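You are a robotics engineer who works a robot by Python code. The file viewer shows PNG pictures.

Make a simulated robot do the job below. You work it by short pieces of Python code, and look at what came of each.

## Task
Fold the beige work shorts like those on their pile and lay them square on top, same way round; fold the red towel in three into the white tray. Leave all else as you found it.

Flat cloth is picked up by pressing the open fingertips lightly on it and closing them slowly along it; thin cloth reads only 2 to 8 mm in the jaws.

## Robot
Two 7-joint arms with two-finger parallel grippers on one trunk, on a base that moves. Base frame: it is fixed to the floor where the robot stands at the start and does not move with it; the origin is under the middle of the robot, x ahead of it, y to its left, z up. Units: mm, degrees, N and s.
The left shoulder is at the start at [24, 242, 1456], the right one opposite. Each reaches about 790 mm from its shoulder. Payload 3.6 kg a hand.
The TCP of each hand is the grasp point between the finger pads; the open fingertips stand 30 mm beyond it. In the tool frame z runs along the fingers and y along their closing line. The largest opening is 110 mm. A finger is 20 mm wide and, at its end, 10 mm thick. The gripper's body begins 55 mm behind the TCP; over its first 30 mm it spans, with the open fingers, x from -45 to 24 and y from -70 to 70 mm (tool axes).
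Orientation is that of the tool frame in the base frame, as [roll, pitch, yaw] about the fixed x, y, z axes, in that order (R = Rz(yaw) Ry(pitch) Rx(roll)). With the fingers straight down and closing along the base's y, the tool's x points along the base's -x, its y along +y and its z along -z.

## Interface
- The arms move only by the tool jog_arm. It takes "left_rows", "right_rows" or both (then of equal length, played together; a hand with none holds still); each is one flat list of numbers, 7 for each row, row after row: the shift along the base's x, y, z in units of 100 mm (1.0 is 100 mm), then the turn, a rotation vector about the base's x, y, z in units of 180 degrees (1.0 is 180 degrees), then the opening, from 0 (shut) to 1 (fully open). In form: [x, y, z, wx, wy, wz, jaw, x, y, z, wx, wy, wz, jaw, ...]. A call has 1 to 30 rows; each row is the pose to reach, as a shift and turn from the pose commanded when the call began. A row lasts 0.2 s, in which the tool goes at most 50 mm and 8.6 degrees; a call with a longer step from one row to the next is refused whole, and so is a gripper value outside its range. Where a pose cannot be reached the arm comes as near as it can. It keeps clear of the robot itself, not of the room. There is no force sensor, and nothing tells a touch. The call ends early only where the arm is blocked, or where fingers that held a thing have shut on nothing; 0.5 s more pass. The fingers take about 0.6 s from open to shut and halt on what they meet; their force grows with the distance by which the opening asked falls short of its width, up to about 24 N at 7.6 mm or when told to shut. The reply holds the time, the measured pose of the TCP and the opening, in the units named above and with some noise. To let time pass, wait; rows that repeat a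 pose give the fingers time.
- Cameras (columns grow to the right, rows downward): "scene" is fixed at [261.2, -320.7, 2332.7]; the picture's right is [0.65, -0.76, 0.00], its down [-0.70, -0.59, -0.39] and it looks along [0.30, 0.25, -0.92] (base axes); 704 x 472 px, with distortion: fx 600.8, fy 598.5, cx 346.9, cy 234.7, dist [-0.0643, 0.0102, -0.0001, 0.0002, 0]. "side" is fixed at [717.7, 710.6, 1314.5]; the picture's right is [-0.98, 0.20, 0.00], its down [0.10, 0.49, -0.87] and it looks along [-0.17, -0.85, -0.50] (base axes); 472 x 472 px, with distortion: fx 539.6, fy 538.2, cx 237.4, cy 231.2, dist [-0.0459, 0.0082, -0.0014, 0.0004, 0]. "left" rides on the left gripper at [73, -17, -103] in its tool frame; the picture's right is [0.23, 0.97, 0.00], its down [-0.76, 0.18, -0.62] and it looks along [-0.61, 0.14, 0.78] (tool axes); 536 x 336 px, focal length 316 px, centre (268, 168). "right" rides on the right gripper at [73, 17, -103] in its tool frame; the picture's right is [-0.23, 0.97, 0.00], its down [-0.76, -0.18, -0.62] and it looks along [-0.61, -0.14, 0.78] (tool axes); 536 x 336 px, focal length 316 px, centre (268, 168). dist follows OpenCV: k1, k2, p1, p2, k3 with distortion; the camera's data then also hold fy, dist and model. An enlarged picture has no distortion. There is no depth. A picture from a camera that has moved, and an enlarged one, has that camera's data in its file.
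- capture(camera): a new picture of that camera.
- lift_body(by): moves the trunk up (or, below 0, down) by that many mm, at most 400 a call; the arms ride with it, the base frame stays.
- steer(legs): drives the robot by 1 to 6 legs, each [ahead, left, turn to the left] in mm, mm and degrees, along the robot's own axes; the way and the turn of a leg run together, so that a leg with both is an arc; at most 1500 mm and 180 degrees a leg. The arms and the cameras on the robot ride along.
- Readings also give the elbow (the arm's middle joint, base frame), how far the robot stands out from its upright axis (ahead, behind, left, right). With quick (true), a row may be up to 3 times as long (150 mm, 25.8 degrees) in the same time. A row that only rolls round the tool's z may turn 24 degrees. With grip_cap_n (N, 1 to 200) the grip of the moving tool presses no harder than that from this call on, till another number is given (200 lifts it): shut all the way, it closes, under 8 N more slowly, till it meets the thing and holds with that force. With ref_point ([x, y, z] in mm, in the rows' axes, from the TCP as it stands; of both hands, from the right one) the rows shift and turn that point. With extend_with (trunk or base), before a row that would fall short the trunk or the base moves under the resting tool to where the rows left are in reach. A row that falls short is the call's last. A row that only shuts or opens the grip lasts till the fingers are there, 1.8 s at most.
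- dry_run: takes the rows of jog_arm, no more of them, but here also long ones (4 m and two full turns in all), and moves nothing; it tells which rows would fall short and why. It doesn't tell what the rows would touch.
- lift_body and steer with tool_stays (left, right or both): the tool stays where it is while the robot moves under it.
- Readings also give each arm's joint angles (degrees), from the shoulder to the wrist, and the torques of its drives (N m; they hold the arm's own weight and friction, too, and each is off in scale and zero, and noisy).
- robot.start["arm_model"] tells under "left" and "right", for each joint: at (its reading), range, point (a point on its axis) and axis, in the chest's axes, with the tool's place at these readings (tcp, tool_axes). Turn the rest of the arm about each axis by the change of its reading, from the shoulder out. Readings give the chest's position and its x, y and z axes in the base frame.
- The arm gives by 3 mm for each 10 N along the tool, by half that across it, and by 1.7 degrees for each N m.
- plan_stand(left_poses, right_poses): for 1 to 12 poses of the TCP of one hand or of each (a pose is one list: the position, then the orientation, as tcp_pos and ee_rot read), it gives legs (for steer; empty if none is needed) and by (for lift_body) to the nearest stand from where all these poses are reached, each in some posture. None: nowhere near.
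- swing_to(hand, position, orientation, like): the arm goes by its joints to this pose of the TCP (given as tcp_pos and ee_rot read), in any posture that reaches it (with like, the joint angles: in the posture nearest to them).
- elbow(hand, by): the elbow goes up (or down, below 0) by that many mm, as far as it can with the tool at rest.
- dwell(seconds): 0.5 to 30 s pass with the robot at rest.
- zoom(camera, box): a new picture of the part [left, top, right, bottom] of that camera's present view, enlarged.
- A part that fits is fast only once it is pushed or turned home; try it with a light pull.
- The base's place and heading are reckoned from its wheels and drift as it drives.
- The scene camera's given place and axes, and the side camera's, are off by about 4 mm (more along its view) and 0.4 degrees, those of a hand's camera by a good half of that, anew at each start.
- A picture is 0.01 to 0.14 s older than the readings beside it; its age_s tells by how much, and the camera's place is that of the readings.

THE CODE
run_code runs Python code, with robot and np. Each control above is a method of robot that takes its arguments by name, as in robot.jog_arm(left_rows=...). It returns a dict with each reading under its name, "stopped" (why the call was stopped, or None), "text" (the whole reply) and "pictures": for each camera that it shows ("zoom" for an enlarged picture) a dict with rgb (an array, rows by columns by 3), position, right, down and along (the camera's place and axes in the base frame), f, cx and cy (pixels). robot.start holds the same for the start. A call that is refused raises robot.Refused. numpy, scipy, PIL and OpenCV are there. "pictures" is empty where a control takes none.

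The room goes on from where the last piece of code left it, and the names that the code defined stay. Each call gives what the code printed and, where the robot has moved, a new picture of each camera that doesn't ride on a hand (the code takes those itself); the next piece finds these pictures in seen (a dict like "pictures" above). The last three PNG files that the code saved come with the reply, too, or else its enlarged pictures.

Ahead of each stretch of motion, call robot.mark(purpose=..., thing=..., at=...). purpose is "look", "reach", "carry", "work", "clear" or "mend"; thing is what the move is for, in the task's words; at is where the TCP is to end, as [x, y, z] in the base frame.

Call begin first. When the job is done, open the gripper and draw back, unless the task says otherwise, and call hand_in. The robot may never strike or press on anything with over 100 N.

Request:
begin()

```text
The code runs in /workdir/runs/start0.
time: 0.0
left_tcp_pos: [390.8, 189.4, 1007.7]
left_ee_rot: [-179.7, -0.4, 179.9]
left_finger_gap: 109.9
left_joint angles: [10.5, -6.6, -2.6, 94.0, 42.3, -131.8, 50.3]
left_joint torques: [9.77, -2.71, -0.91, 6.9, 0.06, 0.01, -0.05]
left_elbow: [106.1, 204.8, 1156.0]
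right_tcp_pos: [395.6, -120.6, 985.1]
right_ee_rot: [-179.9, 0.1, -180.0]
right_finger_gap: 109.9
right_joint angles: [69.5, 23.0, -114.2, 85.4, -128.9, 67.8, -125.8]
right_joint torques: [14.56, 0.99, 6.04, 0.52, -0.34, 0.23, -0.12]
right_elbow: [296.9, -339.0, 1338.1]
trunk travel left (down, up): [-570.0, 193.0]
robot x, y, heading: [3.8, -0.5, 0.1]
stands out: [450.0, 270.0, 300.0, 410.0]
chest position: [4.7, 0.0, 1456.3]
chest axes: [[0.9999, 0.0, -0.0116], [0.0, 1.0, 0.0], [0.0116, 0.0, 0.9999]]
at 0 s; pictures: scene, side
```

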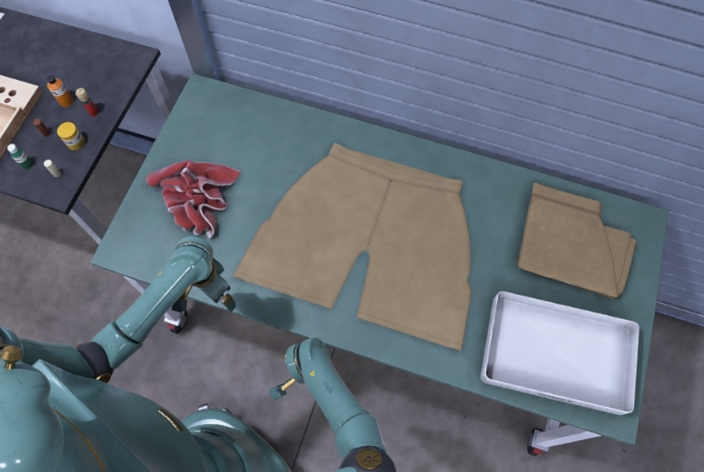

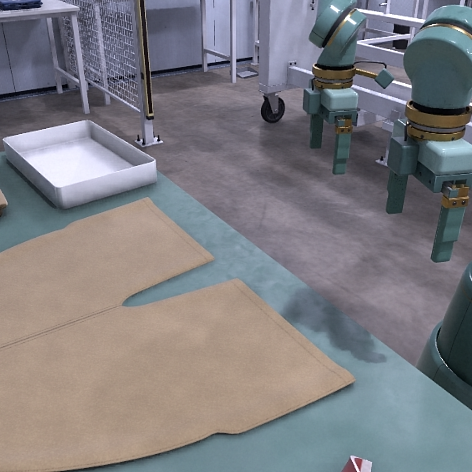

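```python
import numpy as np, cv2, pickle
from PIL import Image
print(robot.start.keys())
for k,v in robot.start.items():
    if k not in('pictures','text'): print(k,v)
for k,v in robot.start['pictures'].items():
    print(k,{a:b for a,b in v.items() if a!='rgb'})
def save(p,n):
    Image.fromarray(p['rgb'] if isinstance(p,dict) else p).save(n)
z1=robot.zoom(camera='scene',box=[495,160,655,320])
p=z1['pictures']['zoom'];print({a:b for a,b in p.items() if a!='rgb'},p['rgb'].shape)
save(p,'a.png')
z2=robot.zoom(camera='scene',box=[130,135,260,265]);save(z2['pictures']['zoom'],'b.png')
z3=robot.zoom(camera='scene',box=[220,120,490,370]);save(z3['pictures']['zoom'],'c.png')
```

```text
dict_keys(['stopped', 'text', 'time', 'left_tcp_pos', 'left_ee_rot', 'left_finger_gap', 'left_joint angles', 'left_joint torques', 'left_elbow', 'right_tcp_pos', 'right_ee_rot', 'right_finger_gap', 'right_joint angles', 'right_joint torques', 'right_elbow', 'trunk travel left (down, up)', 'robot x, y, heading', 'stands out', 'chest position', 'chest axes', 'pictures', 'arm_model'])
stopped None
time 0.0
left_tcp_pos [390.8, 189.4, 1007.7]
left_ee_rot [-179.7, -0.4, 179.9]
left_finger_gap 109.9
left_joint angles [10.5, -6.6, -2.6, 94.0, 42.3, -131.8, 50.3]
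left_joint torques [9.77, -2.71, -0.91, 6.9, 0.06, 0.01, -0.05]
left_elbow [106.1, 204.8, 1156.0]
right_tcp_pos [395.6, -120.6, 985.1]
right_ee_rot [-179.9, 0.1, -180.0]
right_finger_gap 109.9
right_joint angles [69.5, 23.0, -114.2, 85.4, -128.9, 67.8, -125.8]
right_joint torques [14.56, 0.99, 6.04, 0.52, -0.34, 0.23, -0.12]
right_elbow [296.9, -339.0, 1338.1]
trunk travel left (down, up) [-570.0, 193.0]
robot x, y, heading [3.8, -0.5, 0.1]
stands out [450.0, 270.0, 300.0, 410.0]
chest position [4.7, 0.0, 1456.3]
chest axes [[0.9999, 0.0, -0.0116], [0.0, 1.0, 0.0], [0.0116, 0.0, 0.9999]]
arm_model {'left': {'at': [10.47, -6.59, -2.6, 94.02, 42.31, -131.84, 50.34], 'range': [[-66.0, 170.0], [-23.0, 147.0], [-147.0, 147.0], [2.0, 144.0], [-164.0, 164.0], [-164.0, 164.0], [-172.0, 172.0]], 'point': [[19.5, 173.7, 0.3], [19.5, 241.7, 0.2], [36.4, 231.0, -91.2], [104.5, 204.6, -299.0], [200.8, 197.8, -303.6], [390.1, 190.5, -253.6], [390.3, 190.3, -308.6]], 'axis': [[0.0, -1.0, 0.0], [0.9833, 0.0, 0.1821], [-0.1809, 0.1148, 0.9768], [-0.0655, -0.9924, 0.1045], [-0.9662, 0.0369, -0.2551], [-0.6705, -0.5484, 0.4996], [-0.005, 0.0051, 1.0]], 'slides': [False, False, False, False, False, False, False], 'tcp': [391.0, 189.6, -443.6], 'tool_axes': [[-1.0, 0.0024, -0.0051], [0.0025, 1.0, -0.0051], [0.005, -0.0051, -1.0]]}, 'right': {'at': [69.54, 22.97, -114.19, 85.43, -128.86, 67.77, -125.83], 'range': [[-66.0, 170.0], [-23.0, 147.0], [-147.0, 147.0], [2.0, 144.0], [-164.0, 164.0], [-164.0, 164.0], [-172.0, 172.0]], 'point': [[19.5, -173.6, 0.3], [19.5, -241.7, 0.3], [100.2, -278.2, -29.8], [294.2, -338.9, -114.9], [342.7, -277.9, -172.1], [393.3, -120.0, -276.3], [394.1, -120.2, -331.3]], 'axis': [[0.0, -1.0, 0.0], [-0.3491, 0.0, -0.9371], [0.8628, -0.3902, -0.3215], [0.4683, 0.3772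, 0.799], [0.2586, 0.8062, -0.5322], [-0.6948, 0.5056, -0.5115], [0.0144, -0.0025, -0.9999]], 'slides': [False, False, False, False, False, False, False], 'tcp': [396.1, -120.5, -466.3], 'tool_axes': [[-0.9999, 0.0, -0.0144], [0.0001, 1.0, -0.0025], [0.0144, -0.0025, -0.9999]]}}
scene {'position': array([ 261.2, -320.7, 2332.7]), 'right': array([ 0.6462, -0.7632,  0.    ]), 'down': array([-0.7023, -0.5947, -0.3913]), 'along': array([ 0.2986,  0.2529, -0.9203]), 'f': 600.8, 'cx': 346.9, 'cy': 234.7, 'fy': 598.5, 'dist': array([-0.0643,  0.0102, -0.0001,  0.0002,  0.    ]), 'model': 'radial', 'age_s': 0.099}
right {'position': array([ 322.2, -103.4, 1088.2]), 'right': array([ 2.281e-01,  9.736e-01, -4.000e-04]), 'down': array([ 0.7598, -0.1778,  0.6254]), 'along': array([ 0.6088, -0.1429, -0.7803]), 'f': 316.1, 'cx': 268.0, 'cy': 168.0, 'age_s': 0.036}
left {'position': array([ 318.2,  173.7, 1111.9]), 'right': array([-0.224 ,  0.9746, -0.0019]), 'down': array([0.7664, 0.1774, 0.6173]), 'along': array([ 0.602 ,  0.1368, -0.7867]), 'f': 316.1, 'cx': 268.0, 'cy': 168.0, 'age_s': 0.04}
side {'position': array([ 717.7,  710.6, 1314.5]), 'right': array([-0.9795,  0.2016,  0.    ]), 'down': array([ 0.1001,  0.4865, -0.8679]), 'along': array([-0.175 , -0.8501, -0.4967]), 'f': 539.6, 'cx': 237.4, 'cy': 231.2, 'fy': 538.2, 'dist': array([-0.0459,  0.0082, -0.0014,  0.0004,  0.    ]), 'model': 'radial', 'age_s': 0.061}
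{'position': array([ 261.2, -320.7, 2332.7]), 'right': array([ 0.6462, -0.7632,  0.    ]), 'down': array([-0.7023, -0.5947, -0.3913]), 'along': array([ 0.2986,  0.2529, -0.9203]), 'f': 1740.6, 'cx': -317.8, 'cy': 220.9, 'age_s': 0.099} (474, 704, 3)
at 0 s; pictures: a.png, b.png, c.png
```

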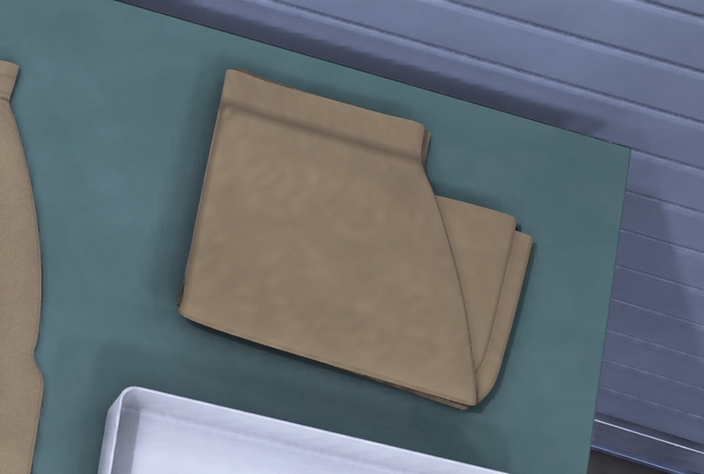

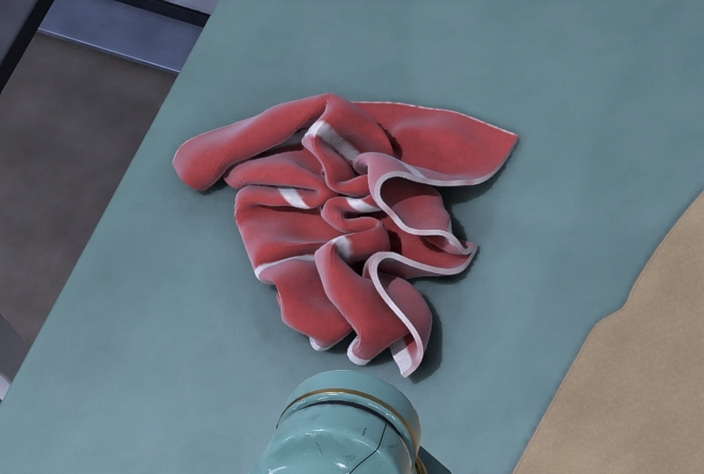

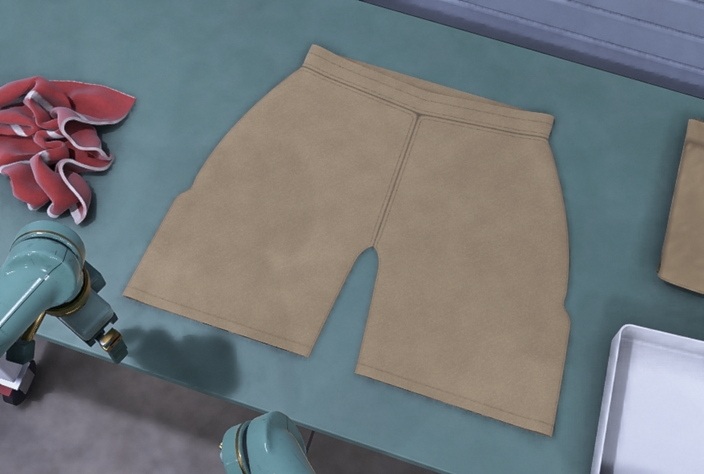

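```python
def ray(p,u,v):
    K=np.array([[p['f'],0,p['cx']],[0,p.get('fy',p['f']),p['cy']],[0,0,1.]])
    if 'dist' in p:
        x,y=cv2.undistortPoints(np.array([[[u,v]]],float),K,np.array(p['dist'],float))[0,0]
    else: x,y=(u-p['cx'])/p['f'],(v-p['cy'])/p['f']
    d=np.array(p['along'])+x*np.array(p['right'])+y*np.array(p['down'])
    return np.array(p['position'],float),d/np.linalg.norm(d)
def onz(p,u,v,z):
    o,d=ray(p,u,v); return o+d*(z-o[2])/d[2]
def proj(p,P):
    P=np.asarray(P,float);q=P-np.array(p['position'])
    zz=q@np.array(p['along']);x=q@np.array(p['right'])/zz;y=q@np.array(p['down'])/zz
    if 'dist' in p:
        k1,k2,p1,p2,k3=p['dist'];r=x*x+y*y;s=1+k1*r+k2*r*r+k3*r**3
        x,y=x*s+2*p1*x*y+p2*(r+2*x*x),y*s+p1*(r+2*y*y)+2*p2*x*y
    u=x*p['f']+p['cx'];v=y*p.get('fy',p['f'])+p['cy']
    return np.stack([np.where(zz>0,u,-1e4),np.where(zz>0,v,-1e4)],-1)
def tri(*obs):
    A=np.zeros((3,3));b=np.zeros(3);R=[]
    for p,u,v in obs:
        o,d=ray(p,u,v);M=np.eye(3)-np.outer(d,d);A+=M;b+=M@o;R.append((o,M))
    X=np.linalg.solve(A,b)
    return X.round(1),[round(np.linalg.norm(M@(X-o)),1) for o,M in R]
S0=robot.start['pictures']
zs=robot.zoom(camera='side',box=[120,180,380,440])['pictures']['zoom'];save(zs,'a.png')
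zt=robot.zoom(camera='side',box=[0,100,180,280])['pictures']['zoom'];save(zt,'b.png')
save(np.vstack([S0['left']['rgb'],S0['right']['rgb']]),'c.png')
for a,b in [((235,275),(354,380)),((332,308),(239,279)),((358,317),(214,259)),((461,350),(149,198)),((366,250),(122,305))]:
    print(tri((S0['scene'],*a),(S0['side'],*b)))
```

```text
(array([471.2, 251.2, 808.9]), [np.float64(0.1), np.float64(0.1)])
(array([569.3,  -6.3, 804.9]), [np.float64(1.9), np.float64(1.9)])
(array([597.2, -74.6, 804.3]), [np.float64(0.5), np.float64(0.5)])
(array([ 696.4, -332.3,  809.2]), [np.float64(2.2), np.float64(2.2)])
(array([756.8,  29.4, 806.1]), [np.float64(1.3), np.float64(1.3)])
at 0 s; pictures: a.png, b.png, c.png
```

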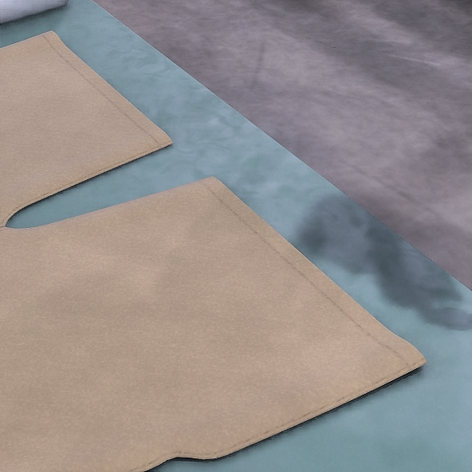

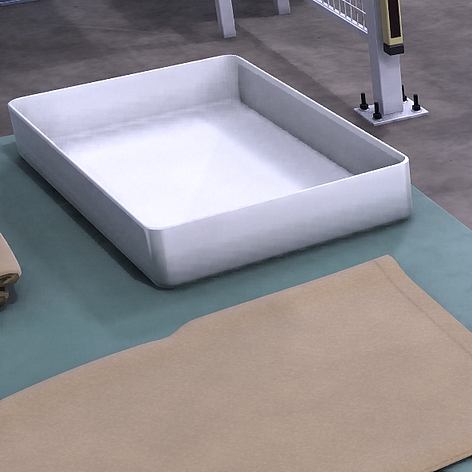

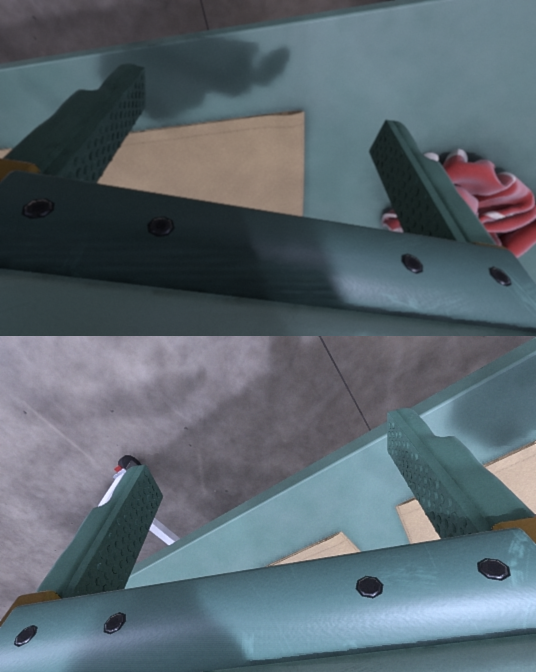

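```python
sc=S0['scene']
for uv in [(93,262),(193,75),(668,210),(636,443)]: print(onz(sc,*uv,802).round())
a=onz(sc,93,262,802);b=onz(sc,636,443,802);d=a-b;print(np.degrees(np.arctan2(-d[0],d[1])))
a=onz(sc,193,75,802);b=onz(sc,668,210,802);d=a-b;print(np.degrees(np.arctan2(-d[0],d[1])))
TH=np.radians(21.0)
U=np.array([np.cos(TH),np.sin(TH),0]);V=np.array([-np.sin(TH),np.cos(TH),0]);Z=np.array([0,0,1.])
def W(u,v,z): return u*U+v*V+z*Z
def T(P): P=np.asarray(P,float);return np.array([P@U,P@V,P[2]])
def ortho(p,u0,u1,v0,v1,z,s=1.0,grid=50,name=None):
    # picture: up = +u, left=+v
    us=np.arange(u1,u0,-1/s);vs=np.arange(v1,v0,-1/s)
    vv,uu=np.meshgrid(vs,us)
    P=uu[...,None]*U+vv[...,None]*V+z*Z
    m=proj(p,P).astype(np.float32)
    im=cv2.remap(p['rgb'],m[...,0],m[...,1],cv2.INTER_CUBIC)
    if grid:
        ov=im.copy()
        for u in range(int(np.ceil(u0/grid))*grid,int(u1)+1,grid):
            y=int(round((u1-u)*s));cv2.line(ov,(0,y),(im.shape[1],y),(255,255,0),1)
        for v in range(int(np.ceil(v0/grid))*grid,int(v1)+1,grid):
            x=int(round((v1-v)*s));cv2.line(ov,(x,0),(x,im.shape[0]),(255,255,0),1)
        im=cv2.addWeighted(ov,.25,im,.75,0)
        for u in range(int(np.ceil(u0/grid))*grid,int(u1)+1,grid):
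            y=int(round((u1-u)*s));cv2.putText(im,str(u),(0,y-2),0,.4,(255,255,255),1)
        for v in range(int(np.ceil(v0/grid))*grid,int(v1)+1,grid):
            x=int(round((v1-v)*s));cv2.putText(im,str(v),(x+2,12),0,.4,(255,255,255),1)
    if name: save(im,name)
    return im
ortho(sc,400,1200,-1150,550,803,.8,100,'a.png')
ortho(z3['pictures']['zoom'],480,1120,-620,120,806,1.4,50,'b.png')
ortho(z1['pictures']['zoom'],800,1150,-1100,-600,835,2,50,'c.png');
```

```text
[245. 579. 802.]
[863. 825. 802.]
[1412. -553.  802.]
[ 791. -804.  802.]
21.546735579292964
21.70661247956375
at 0 s; pictures: a.png, b.png, c.png
```

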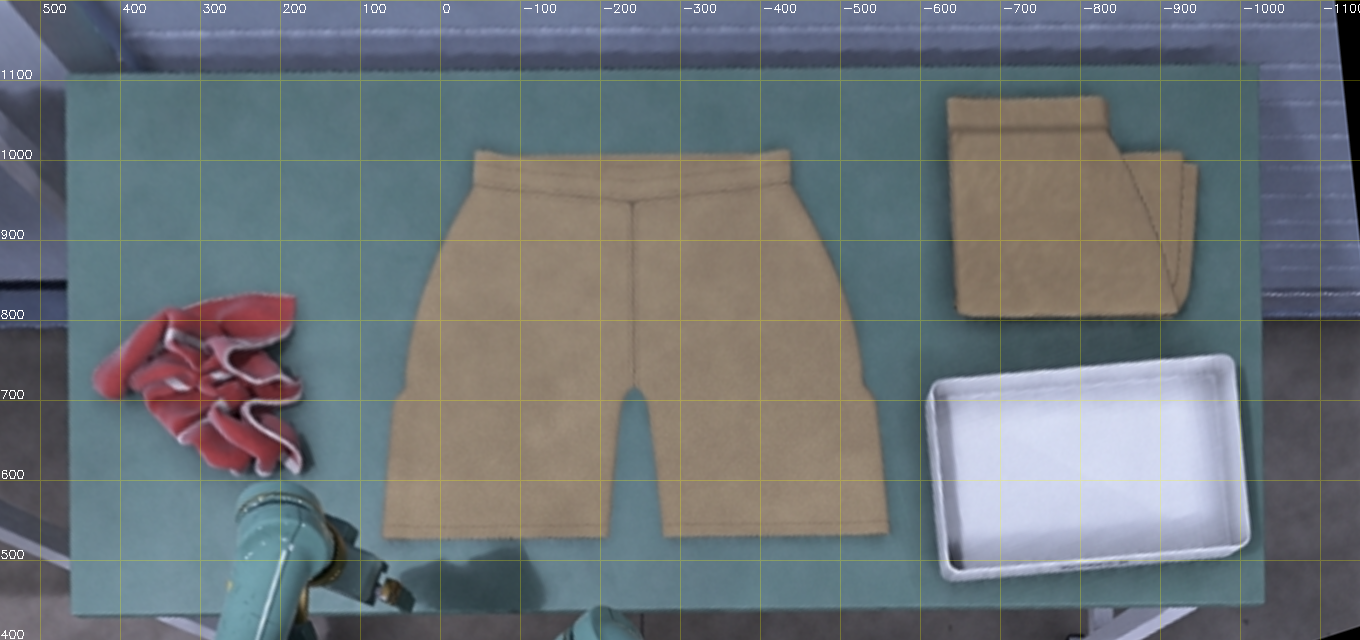

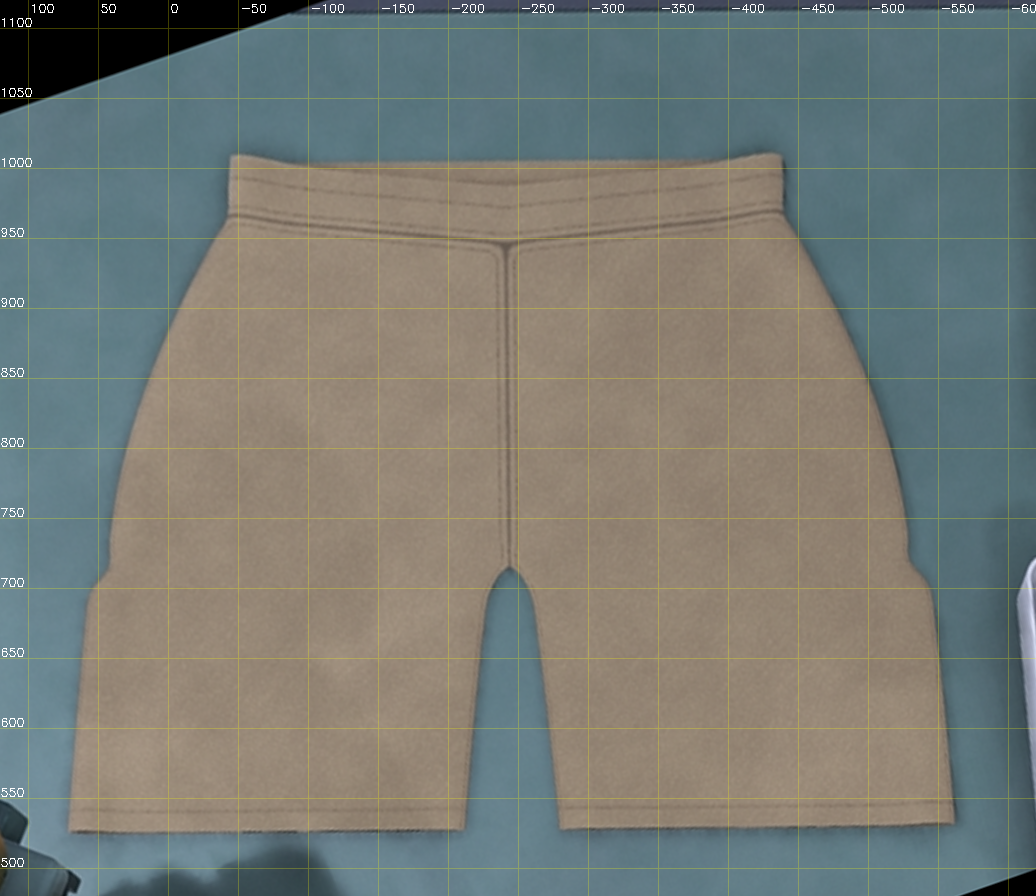

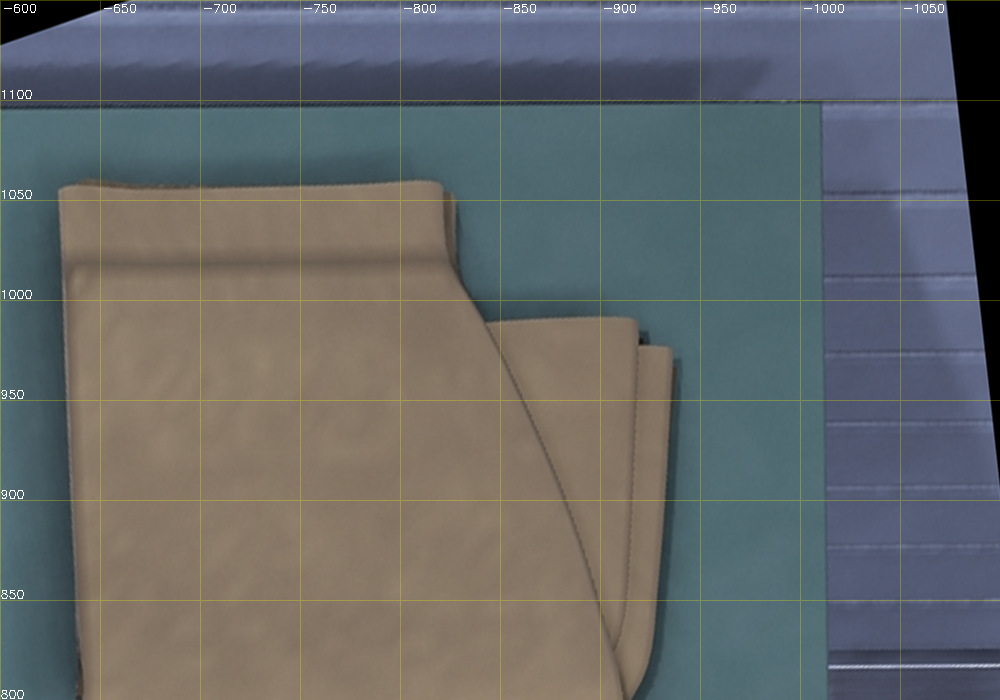

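```python
zp=robot.zoom(camera='scene',box=[510,175,645,305])['pictures']['zoom']
zp2=robot.zoom(camera='scene',box=[560,220,650,305])['pictures']['zoom']
zp3=robot.zoom(camera='side',box=[0,160,70,230])['pictures']['zoom']
save(np.hstack([zp2['rgb'][:472],zp3['rgb'][:472]]),'a.png')
zb=robot.zoom(camera='scene',box=[0,230,420,472])['pictures']['zoom'];save(zb,'b.png')
zt=robot.zoom(camera='scene',box=[140,152,250,245])['pictures']['zoom']
ortho(zt,570,870,130,470,815,3,50,'c.png');
import inspect
print([m for m in dir(robot) if not m.startswith('_')])
```

```text
['Refused', 'start']
at 0 s; pictures: a.png, b.png, c.png
```

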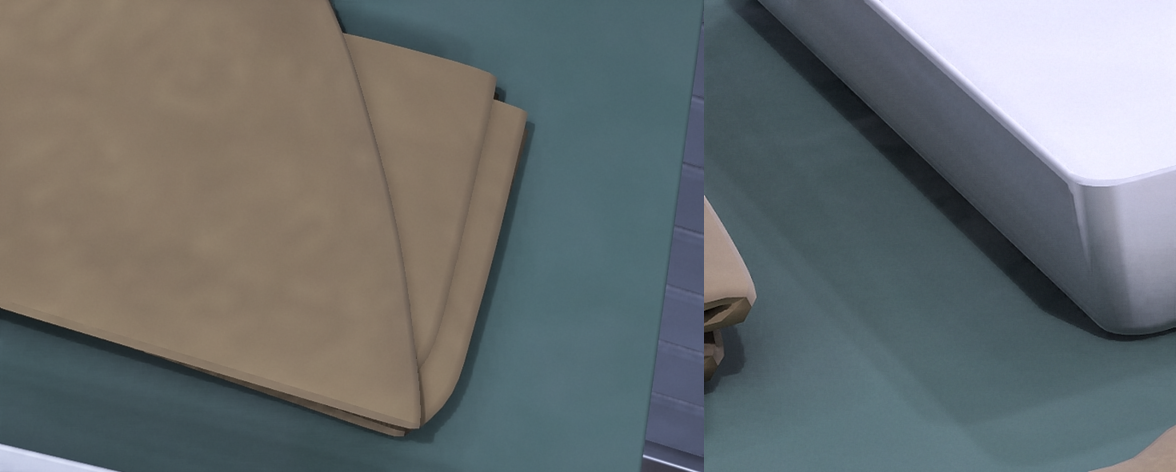

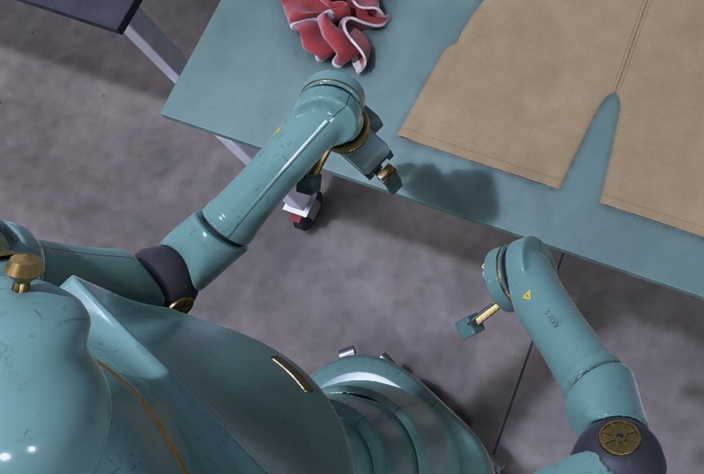

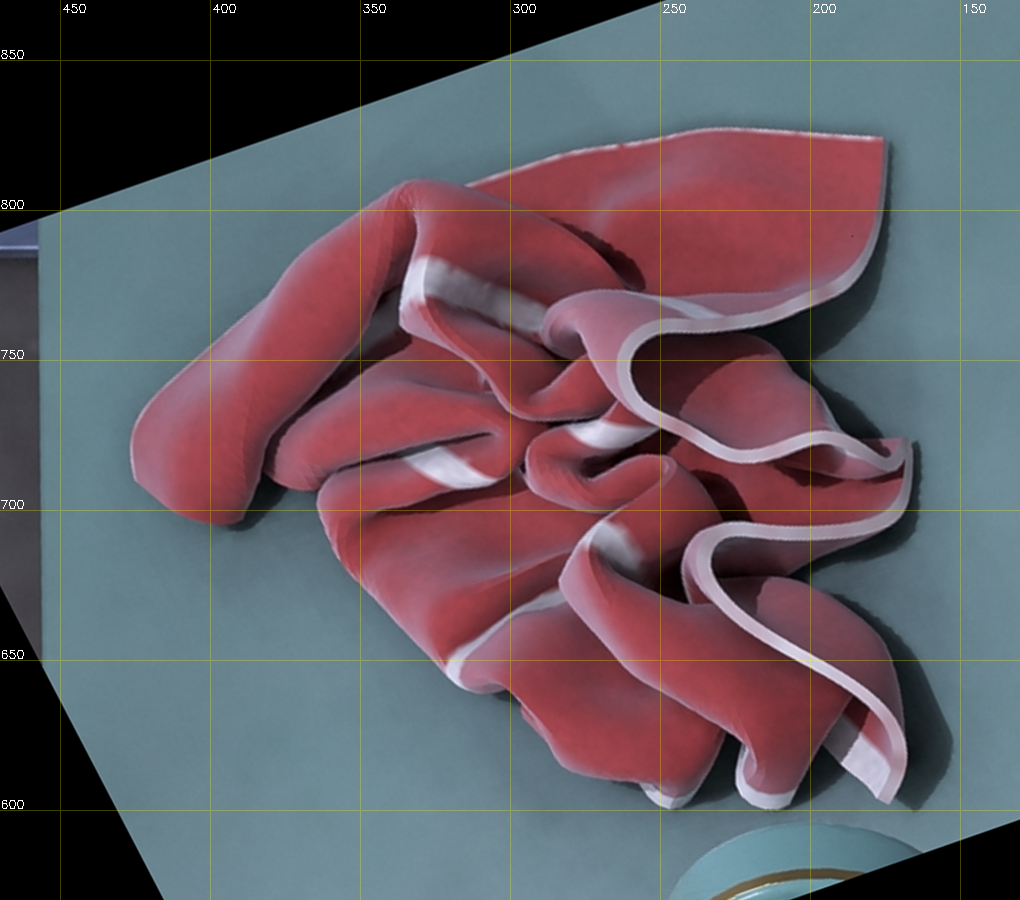

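```python
from scipy.spatial.transform import Rotation as Rot
z1p=z1['pictures']['zoom']
print('pile corner',tri((z1p,181,312),(zp3,50,296)), T(tri((z1p,181,312),(zp3,50,296))[0]))
sd=S0['side']
for a,b in [((499,292),(59,189)),((481,379),(155,159)),((634,412),(89,120)),((640,323),(3,138))]:
    X,e=tri((sc,*a),(sd,*b));print('tray',T(X).round(),e)
for uv in [(178,330),(537,452)]: print('caster',T(onz(sc,*uv,20)).round())
def ori(yaw=0,tu=0,tv=0):
    """fingers down, camera toward the robot, closing along V; yaw about z; then lean: tu>0 tips point away (+u), tv>0 tips point left (+v)"""
    R0=np.column_stack([-U,V,-Z])
    return (Rot.from_rotvec(U*np.radians(tv))*Rot.from_rotvec(-V*np.radians(tu))*Rot.from_rotvec(Z*np.radians(yaw))*Rot.from_matrix(R0))
def pose(p,R): return [float(x) for x in list(W(*p))+list(R.as_euler('xyz',degrees=True))]
print(T(ori(0,20,0).as_matrix()[:,2]),T(ori(0,0,20).as_matrix()[:,2]))
Lw=[pose((985,-65,830),ori()),pose((985,-242,1000),ori()),pose((985,-420,840),ori(0,0,30))]
Rh=[pose((550,45,830),ori()),pose((550,-242,1100),ori()),pose((550,-535,840),ori(0,0,30))]
print(robot.plan_stand(left_poses=Lw,right_poses=Rh))
print(robot.plan_stand(left_poses=Rh,right_poses=Lw))
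print(robot.plan_stand(left_poses=Lw))
print(robot.plan_stand(right_poses=Lw))
```

```text
pile corner (array([ 975. , -315.8,  831.2]), [np.float64(0.3), np.float64(0.3)]) [ 797.06831737 -644.23344949  831.2       ]
tray [ 700. -609.  853.] [np.float64(0.2), np.float64(0.2)]
tray [ 473. -624.  861.] [np.float64(7.3), np.float64(7.3)]
tray [ 507. -992.  858.] [np.float64(2.5), np.float64(2.5)]
tray [ 734. -972.  858.] [np.float64(1.5), np.float64(1.5)]
caster [451. 425.  20.]
caster [  466. -1014.    20.]
[ 3.42020143e-01  2.32597229e-17 -9.39692621e-01] [-1.05475058e-17  3.42020143e-01 -9.39692621e-01]
{'stopped': None, 'text': 'legs: None\nby: None', 'legs': None, 'by': None, 'pictures': {}}
{'stopped': None, 'text': 'legs: None\nby: None', 'legs': None, 'by': None, 'pictures': {}}
{'stopped': None, 'text': 'legs: [[450.0, -225.0, 0.0], [0.0, 0.0, -30.0]]\nby: -300.0', 'legs': [[450.0, -225.0, 0.0], [0.0, 0.0, -30.0]], 'by': -300.0, 'pictures': {}}
{'stopped': None, 'text': 'legs: [[375.0, -75.0, 0.0], [0.0, 0.0, 60.0]]\nby: -300.0', 'legs': [[375.0, -75.0, 0.0], [0.0, 0.0, 60.0]], 'by': -300.0, 'pictures': {}}
at 0 s; pictures: scene, side
```

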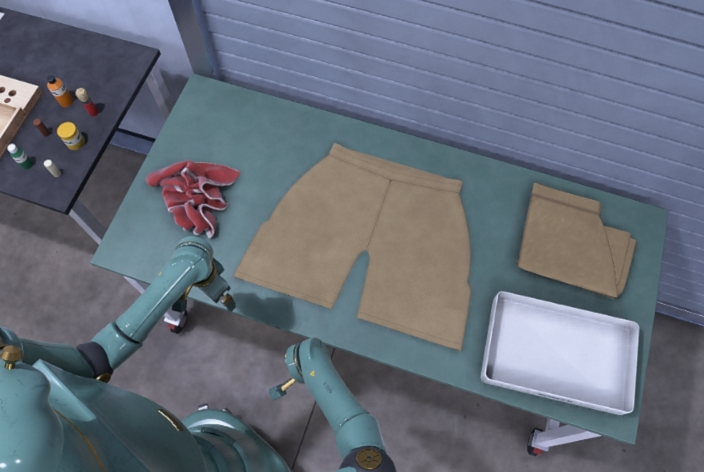

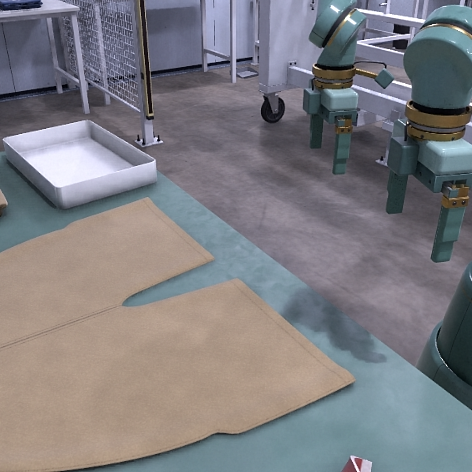

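```python
st=robot.start
def Rof(r,h): return Rot.from_euler('xyz',r[h+'_ee_rot'],degrees=True)
def dry1(h,P,R,r=st):
    d=(np.array(P)-np.array(r[h+'_tcp_pos']))/100
    w=(R*Rof(r,h).inv()).as_rotvec()/np.pi
    return robot.dry_run(**{h+'_rows':[float(x) for x in list(d)+list(w)+[1]]})
R0=Rot.from_euler('xyz',[180,0,180],degrees=True)
for x in [400,450,500,550,600,650,700,750,800,850,900,1000]:
    r=dry1('left',[x,242,830],R0);print(x,r['text'])
```

```text
400 every row is in reach
450 left hand would fall short: row 1 (row 1: the arm is stretched; short by 7.0 mm and 0.0 degrees; the last pose is in reach with the trunk moved by -100.0 mm; with extend_with the robot looks for a place from which the rows are in reach)
500 left hand would fall short: row 1 (row 1: the arm is stretched; short by 45.0 mm and 0.0 degrees; the last pose is in reach with the trunk moved by -150.0 mm; with extend_with the robot looks for a place from which the rows are in reach)
550 left hand would fall short: row 1 (row 1: the arm is stretched; short by 83.0 mm and 0.0 degrees; the last pose is in reach with the trunk moved by -200.0 mm; with extend_with the robot looks for a place from which the rows are in reach)
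600 left hand would fall short: row 1 (row 1: the arm is stretched; short by 123.0 mm and 0.0 degrees; the last pose is in reach with the trunk moved by -300.0 mm; with extend_with the robot looks for a place from which the rows are in reach)
650 left hand would fall short: row 1 (row 1: the arm is stretched; short by 163.0 mm and 0.0 degrees; the last pose is in reach with the trunk moved by -350.0 mm; with extend_with the robot looks for a place from which the rows are in reach)
700 left hand would fall short: row 1 (row 1: the arm is stretched; short by 205.0 mm and 0.0 degrees; the last pose is in reach with the trunk moved by -450.0 mm; with extend_with the robot looks for a place from which the rows are in reach)
750 left hand would fall short: row 1 (row 1: the arm is stretched; short by 248.0 mm and 0.0 degrees; the last pose is in reach with the trunk moved by -500.0 mm; with extend_with the robot looks for a place from which the rows are in reach)
800 left hand would fall short: row 1 (row 1: the arm is stretched; short by 292.0 mm and 0.0 degrees; no clear posture reaches the last pose from here; it does with the base 200.0 mm ahead and 0.0 to the left and the trunk moved by -300.0; with extend_with the robot looks for a place from which the rows are in reach)
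850 left hand would fall short: row 1 (row 1: the arm is stretched; short by 339.0 mm and 0.0 degrees; no clear posture reaches the last pose from here; it does with the base 300.0 mm ahead and 0.0 to the left and the trunk moved by -300.0; with extend_with the robot looks for a place from which the rows are in reach)
900 left hand would fall short: row 1 (row 1: the arm is stretched; short by 383.0 mm and 0.0 degrees; no clear posture reaches the last pose from here; it does with the base 300.0 mm ahead and 0.0 to the left and the trunk moved by -300.0; with extend_with the robot looks for a place from which the rows are in reach)
1000 left hand would fall short: row 1 (row 1: the arm is stretched; short by 478.0 mm and 0.0 degrees; no clear posture reaches the last pose from here; it does with the base 450.0 mm ahead and 0.0 to the left and the trunk moved by -300.0; with extend_with the robot looks for a place from which the rows are in reach)
at 0 s; pictures: scene, side
```

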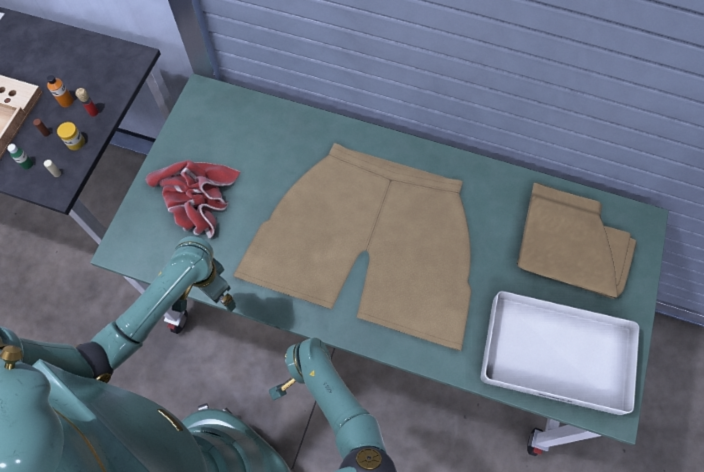

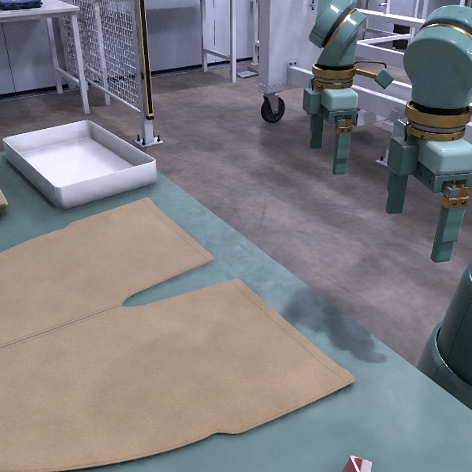

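```python
def tang(p,u,v,c=(3.8,-.5)):
    o,d=ray(p,u,v);t=-((o[:2]-c)@d[:2])/(d[:2]@d[:2]);X=o+t*d
    return X.round(),round(np.linalg.norm(X[:2]-c))
for uv in [(470,266),(455,295),(441,322),(432,335),(418,362)]: print(uv,tang(sd,*uv))
zs2=robot.zoom(camera='side',box=[300,240,472,412])['pictures']['zoom'];save(zs2,'a.png')
zb2=robot.zoom(camera='scene',box=[130,370,330,472])['pictures']['zoom'];save(zb2,'b.png')
zb3=robot.zoom(camera='scene',box=[480,380,660,472])['pictures']['zoom'];save(zb3,'c.png')
for z in [50,150,250,350]: print(z,onz(sc,245,414,z).round(),onz(sc,275,440,z).round(),onz(sc,290,468,z).round(),onz(sc,205,408,z).round())
```

```text
(470, 266) (array([ 85., -67., 725.]), 105)
(455, 295) (array([ 97., -74., 650.]), 119)
(441, 322) (array([109., -82., 575.]), 133)
(432, 335) (array([119., -87., 536.]), 145)
(418, 362) (array([133., -95., 452.]), 160)
50 [209. 127.  50.] [213. -20.  50.] [ 176. -126.   50.] [127. 255.  50.]
150 [211. 108. 150.] [215. -33. 150.] [ 180. -134.  150.] [133. 230. 150.]
250 [213.  88. 250.] [217. -46. 250.] [ 184. -143.  250.] [139. 205. 250.]
350 [216.  68. 350.] [219. -59. 350.] [ 188. -151.  350.] [145. 180. 350.]
at 0 s; pictures: a.png, b.png, c.png
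```

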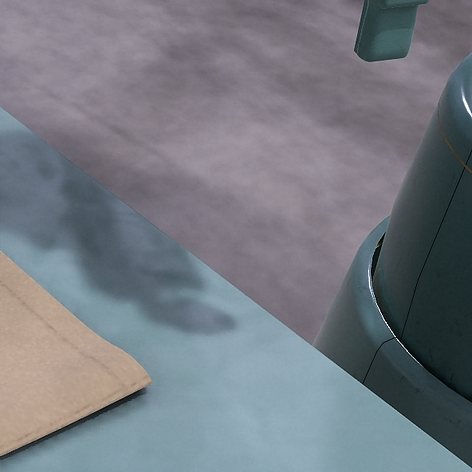

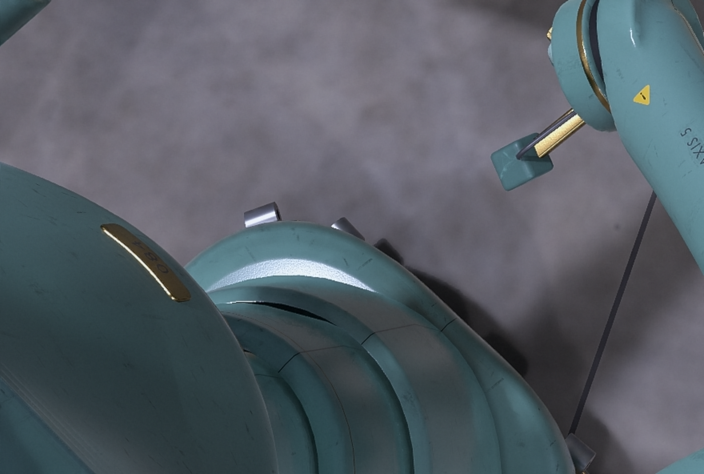

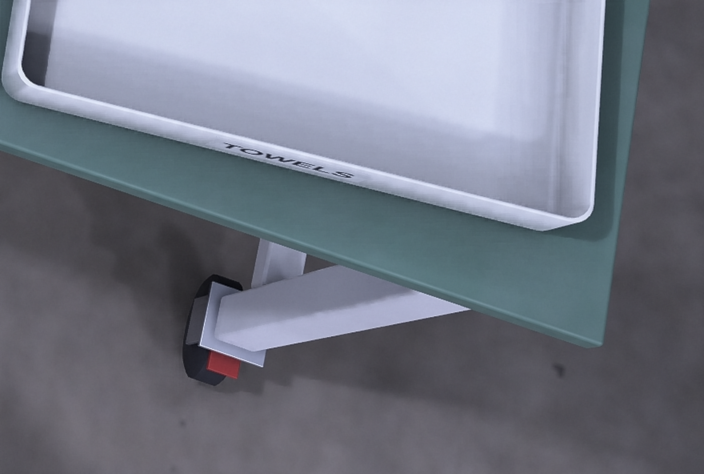

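```python
from scipy.optimize import least_squares
AM=robot.start['arm_model']
def rodr(a,t):
    K=np.array([[0,-a[2],a[1]],[a[2],0,-a[0]],[-a[1],a[0],0]]);return np.eye(3)+np.sin(t)*K+(1-np.cos(t))*K@K
MD={}
for h in('left','right'):
    m=AM[h];ax=np.array(m['axis']);ax/=np.linalg.norm(ax,axis=1)[:,None]
    MD[h]=dict(at=np.array(m['at']),ax=ax,pt=np.array(m['point']),tcp=np.array(m['tcp']),R=Rot.from_matrix(np.array(m['tool_axes']).T).as_matrix(),rg=np.array(m['range']))
def fk(h,q,full=False):
    m=MD[h];R=np.eye(3);t=np.zeros(3);pts=[];axs=[]
    for i in range(7):
        pts.append(R@m['pt'][i]+t);axs.append(R@m['ax'][i])
        Ri=rodr(m['ax'][i],np.radians(q[i]-m['at'][i]))
        t=t+R@(m['pt'][i]-Ri@m['pt'][i]);R=R@Ri
    P=R@m['tcp']+t;RR=R@m['R']
    return (P,RR,np.array(pts),np.array(axs)) if full else (P,RR)
def ik(h,P,R,q0,it=60):
    q=np.array(q0,float);rg=MD[h]['rg']
    for k in range(it):
        p,r,pts,axs=fk(h,q,True)
        e=np.r_[(P-p)/200,Rot.from_matrix(R@r.T).as_rotvec()]
        if np.linalg.norm(e)<1e-3:break
        J=np.vstack([np.cross(axs,p-pts).T/200,axs.T])
        dq=J.T@np.linalg.solve(J@J.T+0.003*np.eye(6),e)
        dq*=min(1,0.3/np.abs(dq).max())
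        q=np.clip(q+np.degrees(dq),rg[:,0]+2,rg[:,1]-2)
    return q,np.linalg.norm(e[:3])*200,np.degrees(np.linalg.norm(e[3:]))
for h in MD:
    q=MD[h]['at'].copy();best=0
    for a in range(2,30,2):
        q[3]=a;p,r,pts,_=fk(h,q,True);print(a,round(np.linalg.norm(pts[5]-pts[1])),end='; ')
    print()
for z in [1200,1300,1400]: print(z,[onz(sc,*uv,z).round() for uv in [(180,405),(215,440),(228,468),(140,385)]])
for x in [560,580,590,600,610,620,630,640,660,680,720,740,770,790]:
    t=dry1('left',[x,242,830],R0)['text'];print(x,t[t.find('degrees;')+8:t.find('with extend')])
```

```text
2 601; 4 602; 6 602; 8 603; 10 603; 12 603; 14 603; 16 602; 18 602; 20 601; 22 600; 24 599; 26 598; 28 596; 
2 601; 4 602; 6 602; 8 603; 10 603; 12 603; 14 603; 16 602; 18 602; 20 601; 22 600; 24 599; 26 598; 28 596; 
1200 [array([ 168.,    4., 1200.]), array([ 166.,  -89., 1200.]), array([ 147., -140., 1200.]), array([ 144.,   88., 1200.])]
1300 [array([ 176.,  -25., 1300.]), array([ 175., -109., 1300.]), array([ 157., -156., 1300.]), array([ 155.,   52., 1300.])]
1400 [array([ 185.,  -53., 1400.]), array([ 183., -130., 1400.]), array([ 167., -172., 1400.]), array([ 165.,   16., 1400.])]
560  the last pose is in reach with the trunk moved by -200.0 mm; 
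580  the last pose is in reach with the trunk moved by -250.0 mm; 
590  the last pose is in reach with the trunk moved by -250.0 mm; 
600  the last pose is in reach with the trunk moved by -300.0 mm; 
610  the last pose is in reach with the trunk moved by -300.0 mm; 
620  the last pose is in reach with the trunk moved by -300.0 mm; 
630  the last pose is in reach with the trunk moved by -350.0 mm; 
640  the last pose is in reach with the trunk moved by -350.0 mm; 
660  the last pose is in reach with the trunk moved by -400.0 mm; 
680  the last pose is in reach with the trunk moved by -400.0 mm; 
720  the last pose is in reach with the trunk moved by -500.0 mm; 
740  the last pose is in reach with the trunk moved by -550.0 mm; 
770  the last pose is in reach with the trunk moved by -500.0 mm; 
790  no clear posture reaches the last pose from here; it does with the base 200.0 mm ahead and 0.0 to the left and the trunk moved by -300.0;
at 0 s; pictures: scene, side
```

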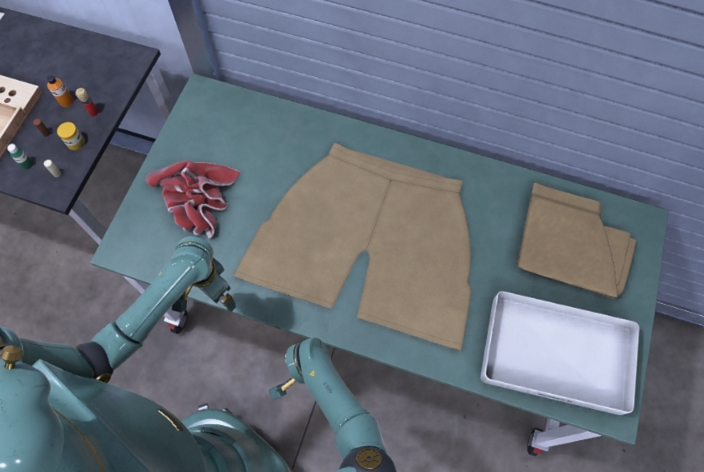

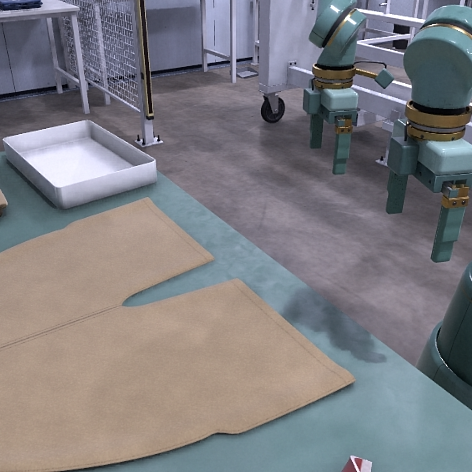

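```python
import time
t0=time.time()
def code(t):
    if 'every row' in t: return 'ok '
    if 'another posture' in t or 'other posture' in t: return 'pos'
    if 'stretched' in t: return 'str'
    if 'limit' in t: return 'lim'
    return 'col'
msgs=set()
for yaw in [-15,-105,165]:
    print('yaw',yaw)
    for x in [240,280,320,360]:
        row=[]
        for y in [100,0,-60,-120,-180,-240]:
            t=dry1('left',[x,y,1132],Rot.from_euler('z',yaw,degrees=True)*R0)['text'];row.append(code(t));msgs.add(t[:260])
        print(x,row)
print(time.time()-t0)
for m in list(msgs)[:14]: print(m)
```

```text
yaw -15
240 ['ok ', 'col', 'col', 'ok ', 'ok ', 'col']
280 ['ok ', 'ok ', 'ok ', 'ok ', 'ok ', 'col']
320 ['ok ', 'ok ', 'ok ', 'col', 'col', 'col']
360 ['ok ', 'ok ', 'col', 'col', 'col', 'col']
yaw -105
240 ['ok ', 'ok ', 'ok ', 'ok ', 'ok ', 'col']
280 ['ok ', 'ok ', 'ok ', 'col', 'col', 'col']
320 ['ok ', 'ok ', 'col', 'col', 'col', 'col']
360 ['ok ', 'ok ', 'col', 'col', 'col', 'col']
yaw 165
240 ['pos', 'pos', 'pos', 'pos', 'col', 'col']
280 ['pos', 'pos', 'pos', 'pos', 'col', 'col']
320 ['pos', 'pos', 'pos', 'pos', 'col', 'col']
360 ['pos', 'pos', 'col', 'col', 'col', 'col']
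31.484946966171265
left hand would fall short: row 1 (row 1: the arm would meet the robot's body; short by 227.0 mm and 53.0 degrees; no clear posture reaches the last pose from here; it does with the base 0.0 mm ahead and -100.0 to the left and the trunk moved by -150.0; with e
left hand would fall short: row 1 (row 1: the arm would meet the robot's body; short by 145.0 mm and 89.0 degrees; another posture of the arm reaches the last pose; with extend_with the robot looks for a place from which the rows are in reach)
left hand would fall short: row 1 (row 1: joint 3, 7 at its end (1 is at the shoulder); short by 211.0 mm and 89.0 degrees; the last pose is in reach with the trunk moved by -100.0 mm; with extend_with the robot looks for a place from which the rows are in rea
left hand would fall short: row 1 (row 1: the arm would meet the robot's body; short by 241.0 mm and 95.0 degrees; the last pose is in reach with the trunk moved by -50.0 mm; with extend_with the robot looks for a place from which the rows are in reach)
left hand would fall short: row 1 (row 1: the arm would meet the other arm; short by 85.0 mm and 4.0 degrees; the last pose is in reach with the trunk moved by -50.0 mm; with extend_with the robot looks for a place from which the rows are in reach)
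left hand would fall short: row 1 (row 1: the arm would meet the other arm; short by 241.0 mm and 8.0 degrees; no clear posture reaches the last pose from here; it does with the base 71.0 mm ahead and -71.0 to the left; with extend_with the robot looks for a p
left hand would fall short: row 1 (row 1: the arm would meet the robot's body; short by 274.0 mm and 96.0 degrees; no clear posture reaches the last pose from here; it does with the base 0.0 mm ahead and -100.0 to the left; it does with the tool turned by [-26
left hand would fall short: row 1 (row 1: joint 2 at its end (1 is at the shoulder); short by 46.0 mm and 1.0 degrees; no clear posture reaches the last pose from here; it does with the base 0.0 mm ahead and -100.0 to the left; it does with the tool turned by 
left hand would fall short: row 1 (row 1: joint 3, 7 at its end (1 is at the shoulder); short by 172.0 mm and 86.0 degrees; the last pose is in reach with the trunk moved by -150.0 mm; with extend_with the robot looks for a place from which the rows are in rea
left hand would fall short: row 1 (row 1: the arm would meet the robot's body; short by 155.0 mm and 41.0 degrees; the last pose is in reach with the trunk moved by -200.0 mm; with extend_with the robot looks for a place from which the rows are in reach)
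left hand would fall short: row 1 (row 1: the arm would meet the other arm; short by 182.0 mm and 7.0 degrees; the last pose is in reach with the trunk moved by -200.0 mm; with extend_with the robot looks for a place from which the rows are in reach)
left hand would fall short: row 1 (row 1: the arm would meet the other arm; short by 269.0 mm and 99.0 degrees; no clear posture reaches the last pose from here; it does with the base 71.0 mm ahead and -71.0 to the left and the trunk moved by -150.0; with exte
left hand would fall short: row 1 (row 1: the arm would meet the robot's body; short by 227.0 mm and 93.0 degrees; the last pose is in reach with the trunk moved by -50.0 mm; with extend_with the robot looks for a place from which the rows are in reach)
left hand would fall short: row 1 (row 1: the arm would meet the robot's body; short by 82.0 mm and 80.0 degrees; another posture of the arm reaches the last pose; with extend_with the robot looks for a place from which the rows are in reach)
at 0 s; pictures: scene, side
```

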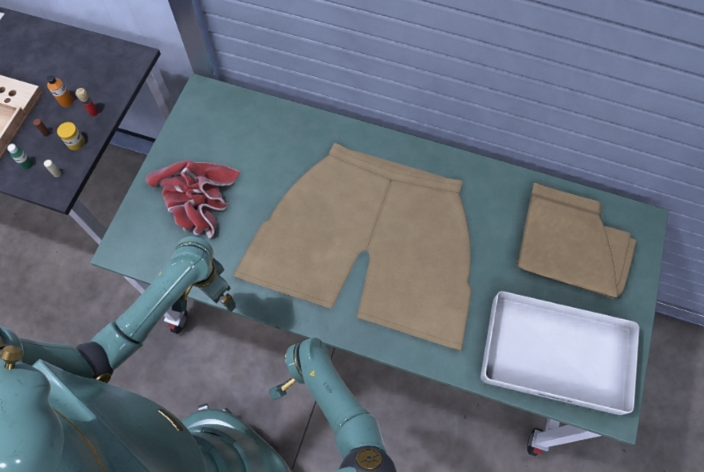

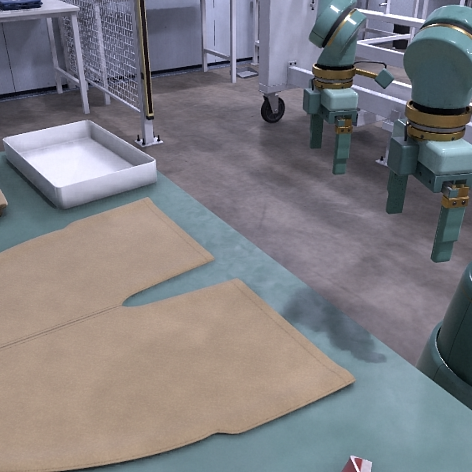

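```python
def show(r):
    global last
    last=r
    print('t',r['time'],'stopped',r['stopped'])
    for h in('left','right'):
        R=Rof(r,h).as_matrix();tip=np.array(r[h+'_tcp_pos'])+30*R[:,2]
        print(h,'tip',T(tip).round(1),'z',T(R[:,2]).round(2),'y',T(R[:,1]).round(2),'gap',r[h+'_finger_gap'],'elb',T(r[h+'_elbow']).round(),'q',r[h+'_joint angles'])
    b=r['robot x, y, heading'];print('base',T([b[0],b[1],0])[:2].round(1),round(b[2]-21,1),'chest',T(r['chest position']).round(),r['chest axes'][2],r['stands out'])
robot.mark(purpose='reach',thing='beige work shorts',at=[float(x) for x in W(555,45,832)])
r=robot.lift_body(by=-310,tool_stays='both');show(r);print(r['text'])
```

```text
t 0.5 stopped None
left tip [432.4  36.6 977.7] z [-0.01 -0.   -1.  ] y [ 0.36  0.93 -0.01] gap 109.9 elb [ 172.  153. 1156.] q [10.5, -6.6, -2.6, 94.0, 42.3, -131.8, 50.3]
right tip [ 326.  -254.4  955.1] z [ 0. -0. -1.] y [ 0.36  0.93 -0.  ] gap 109.9 elb [ 156. -423. 1338.] q [69.5, 23.0, -114.2, 85.4, -128.9, 67.8, -125.8]
base [ 3.4 -1.8] -20.9 chest [   4.   -2. 1456.] [0.0116, 0.0, 0.9999] [450.0, 270.0, 300.0, 410.0]
time: 0.5
left_tcp_pos: [390.8, 189.3, 1007.7]
left_ee_rot: [-179.7, -0.4, 179.9]
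left_finger_gap: 109.9
left_joint angles: [10.5, -6.6, -2.6, 94.0, 42.3, -131.8, 50.3]
left_joint torques: [9.68, -2.89, -0.82, 6.87, 0.05, 0.02, -0.07]
left_elbow: [106.1, 204.8, 1156.0]
left hand out of reach, approached as far as the arm can: row 1
right_tcp_pos: [395.5, -120.6, 985.1]
right_ee_rot: [-179.9, 0.1, -180.0]
right_finger_gap: 109.9
right_joint angles: [69.5, 23.0, -114.2, 85.4, -128.9, 67.8, -125.8]
right_joint torques: [14.52, 1.17, 5.92, 0.64, -0.37, 0.22, -0.13]
right_elbow: [296.9, -339.0, 1338.1]
trunk travel left (down, up): [-570.0, 193.0]
robot x, y, heading: [3.8, -0.5, 0.1]
stands out: [450.0, 270.0, 300.0, 410.0]
chest position: [4.7, 0.0, 1456.3]
chest axes: [[0.9999, 0.0, -0.0116], [0.0, 1.0, 0.0], [0.0116, 0.0, 0.9999]]
at 0 s; pictures: scene, side
```

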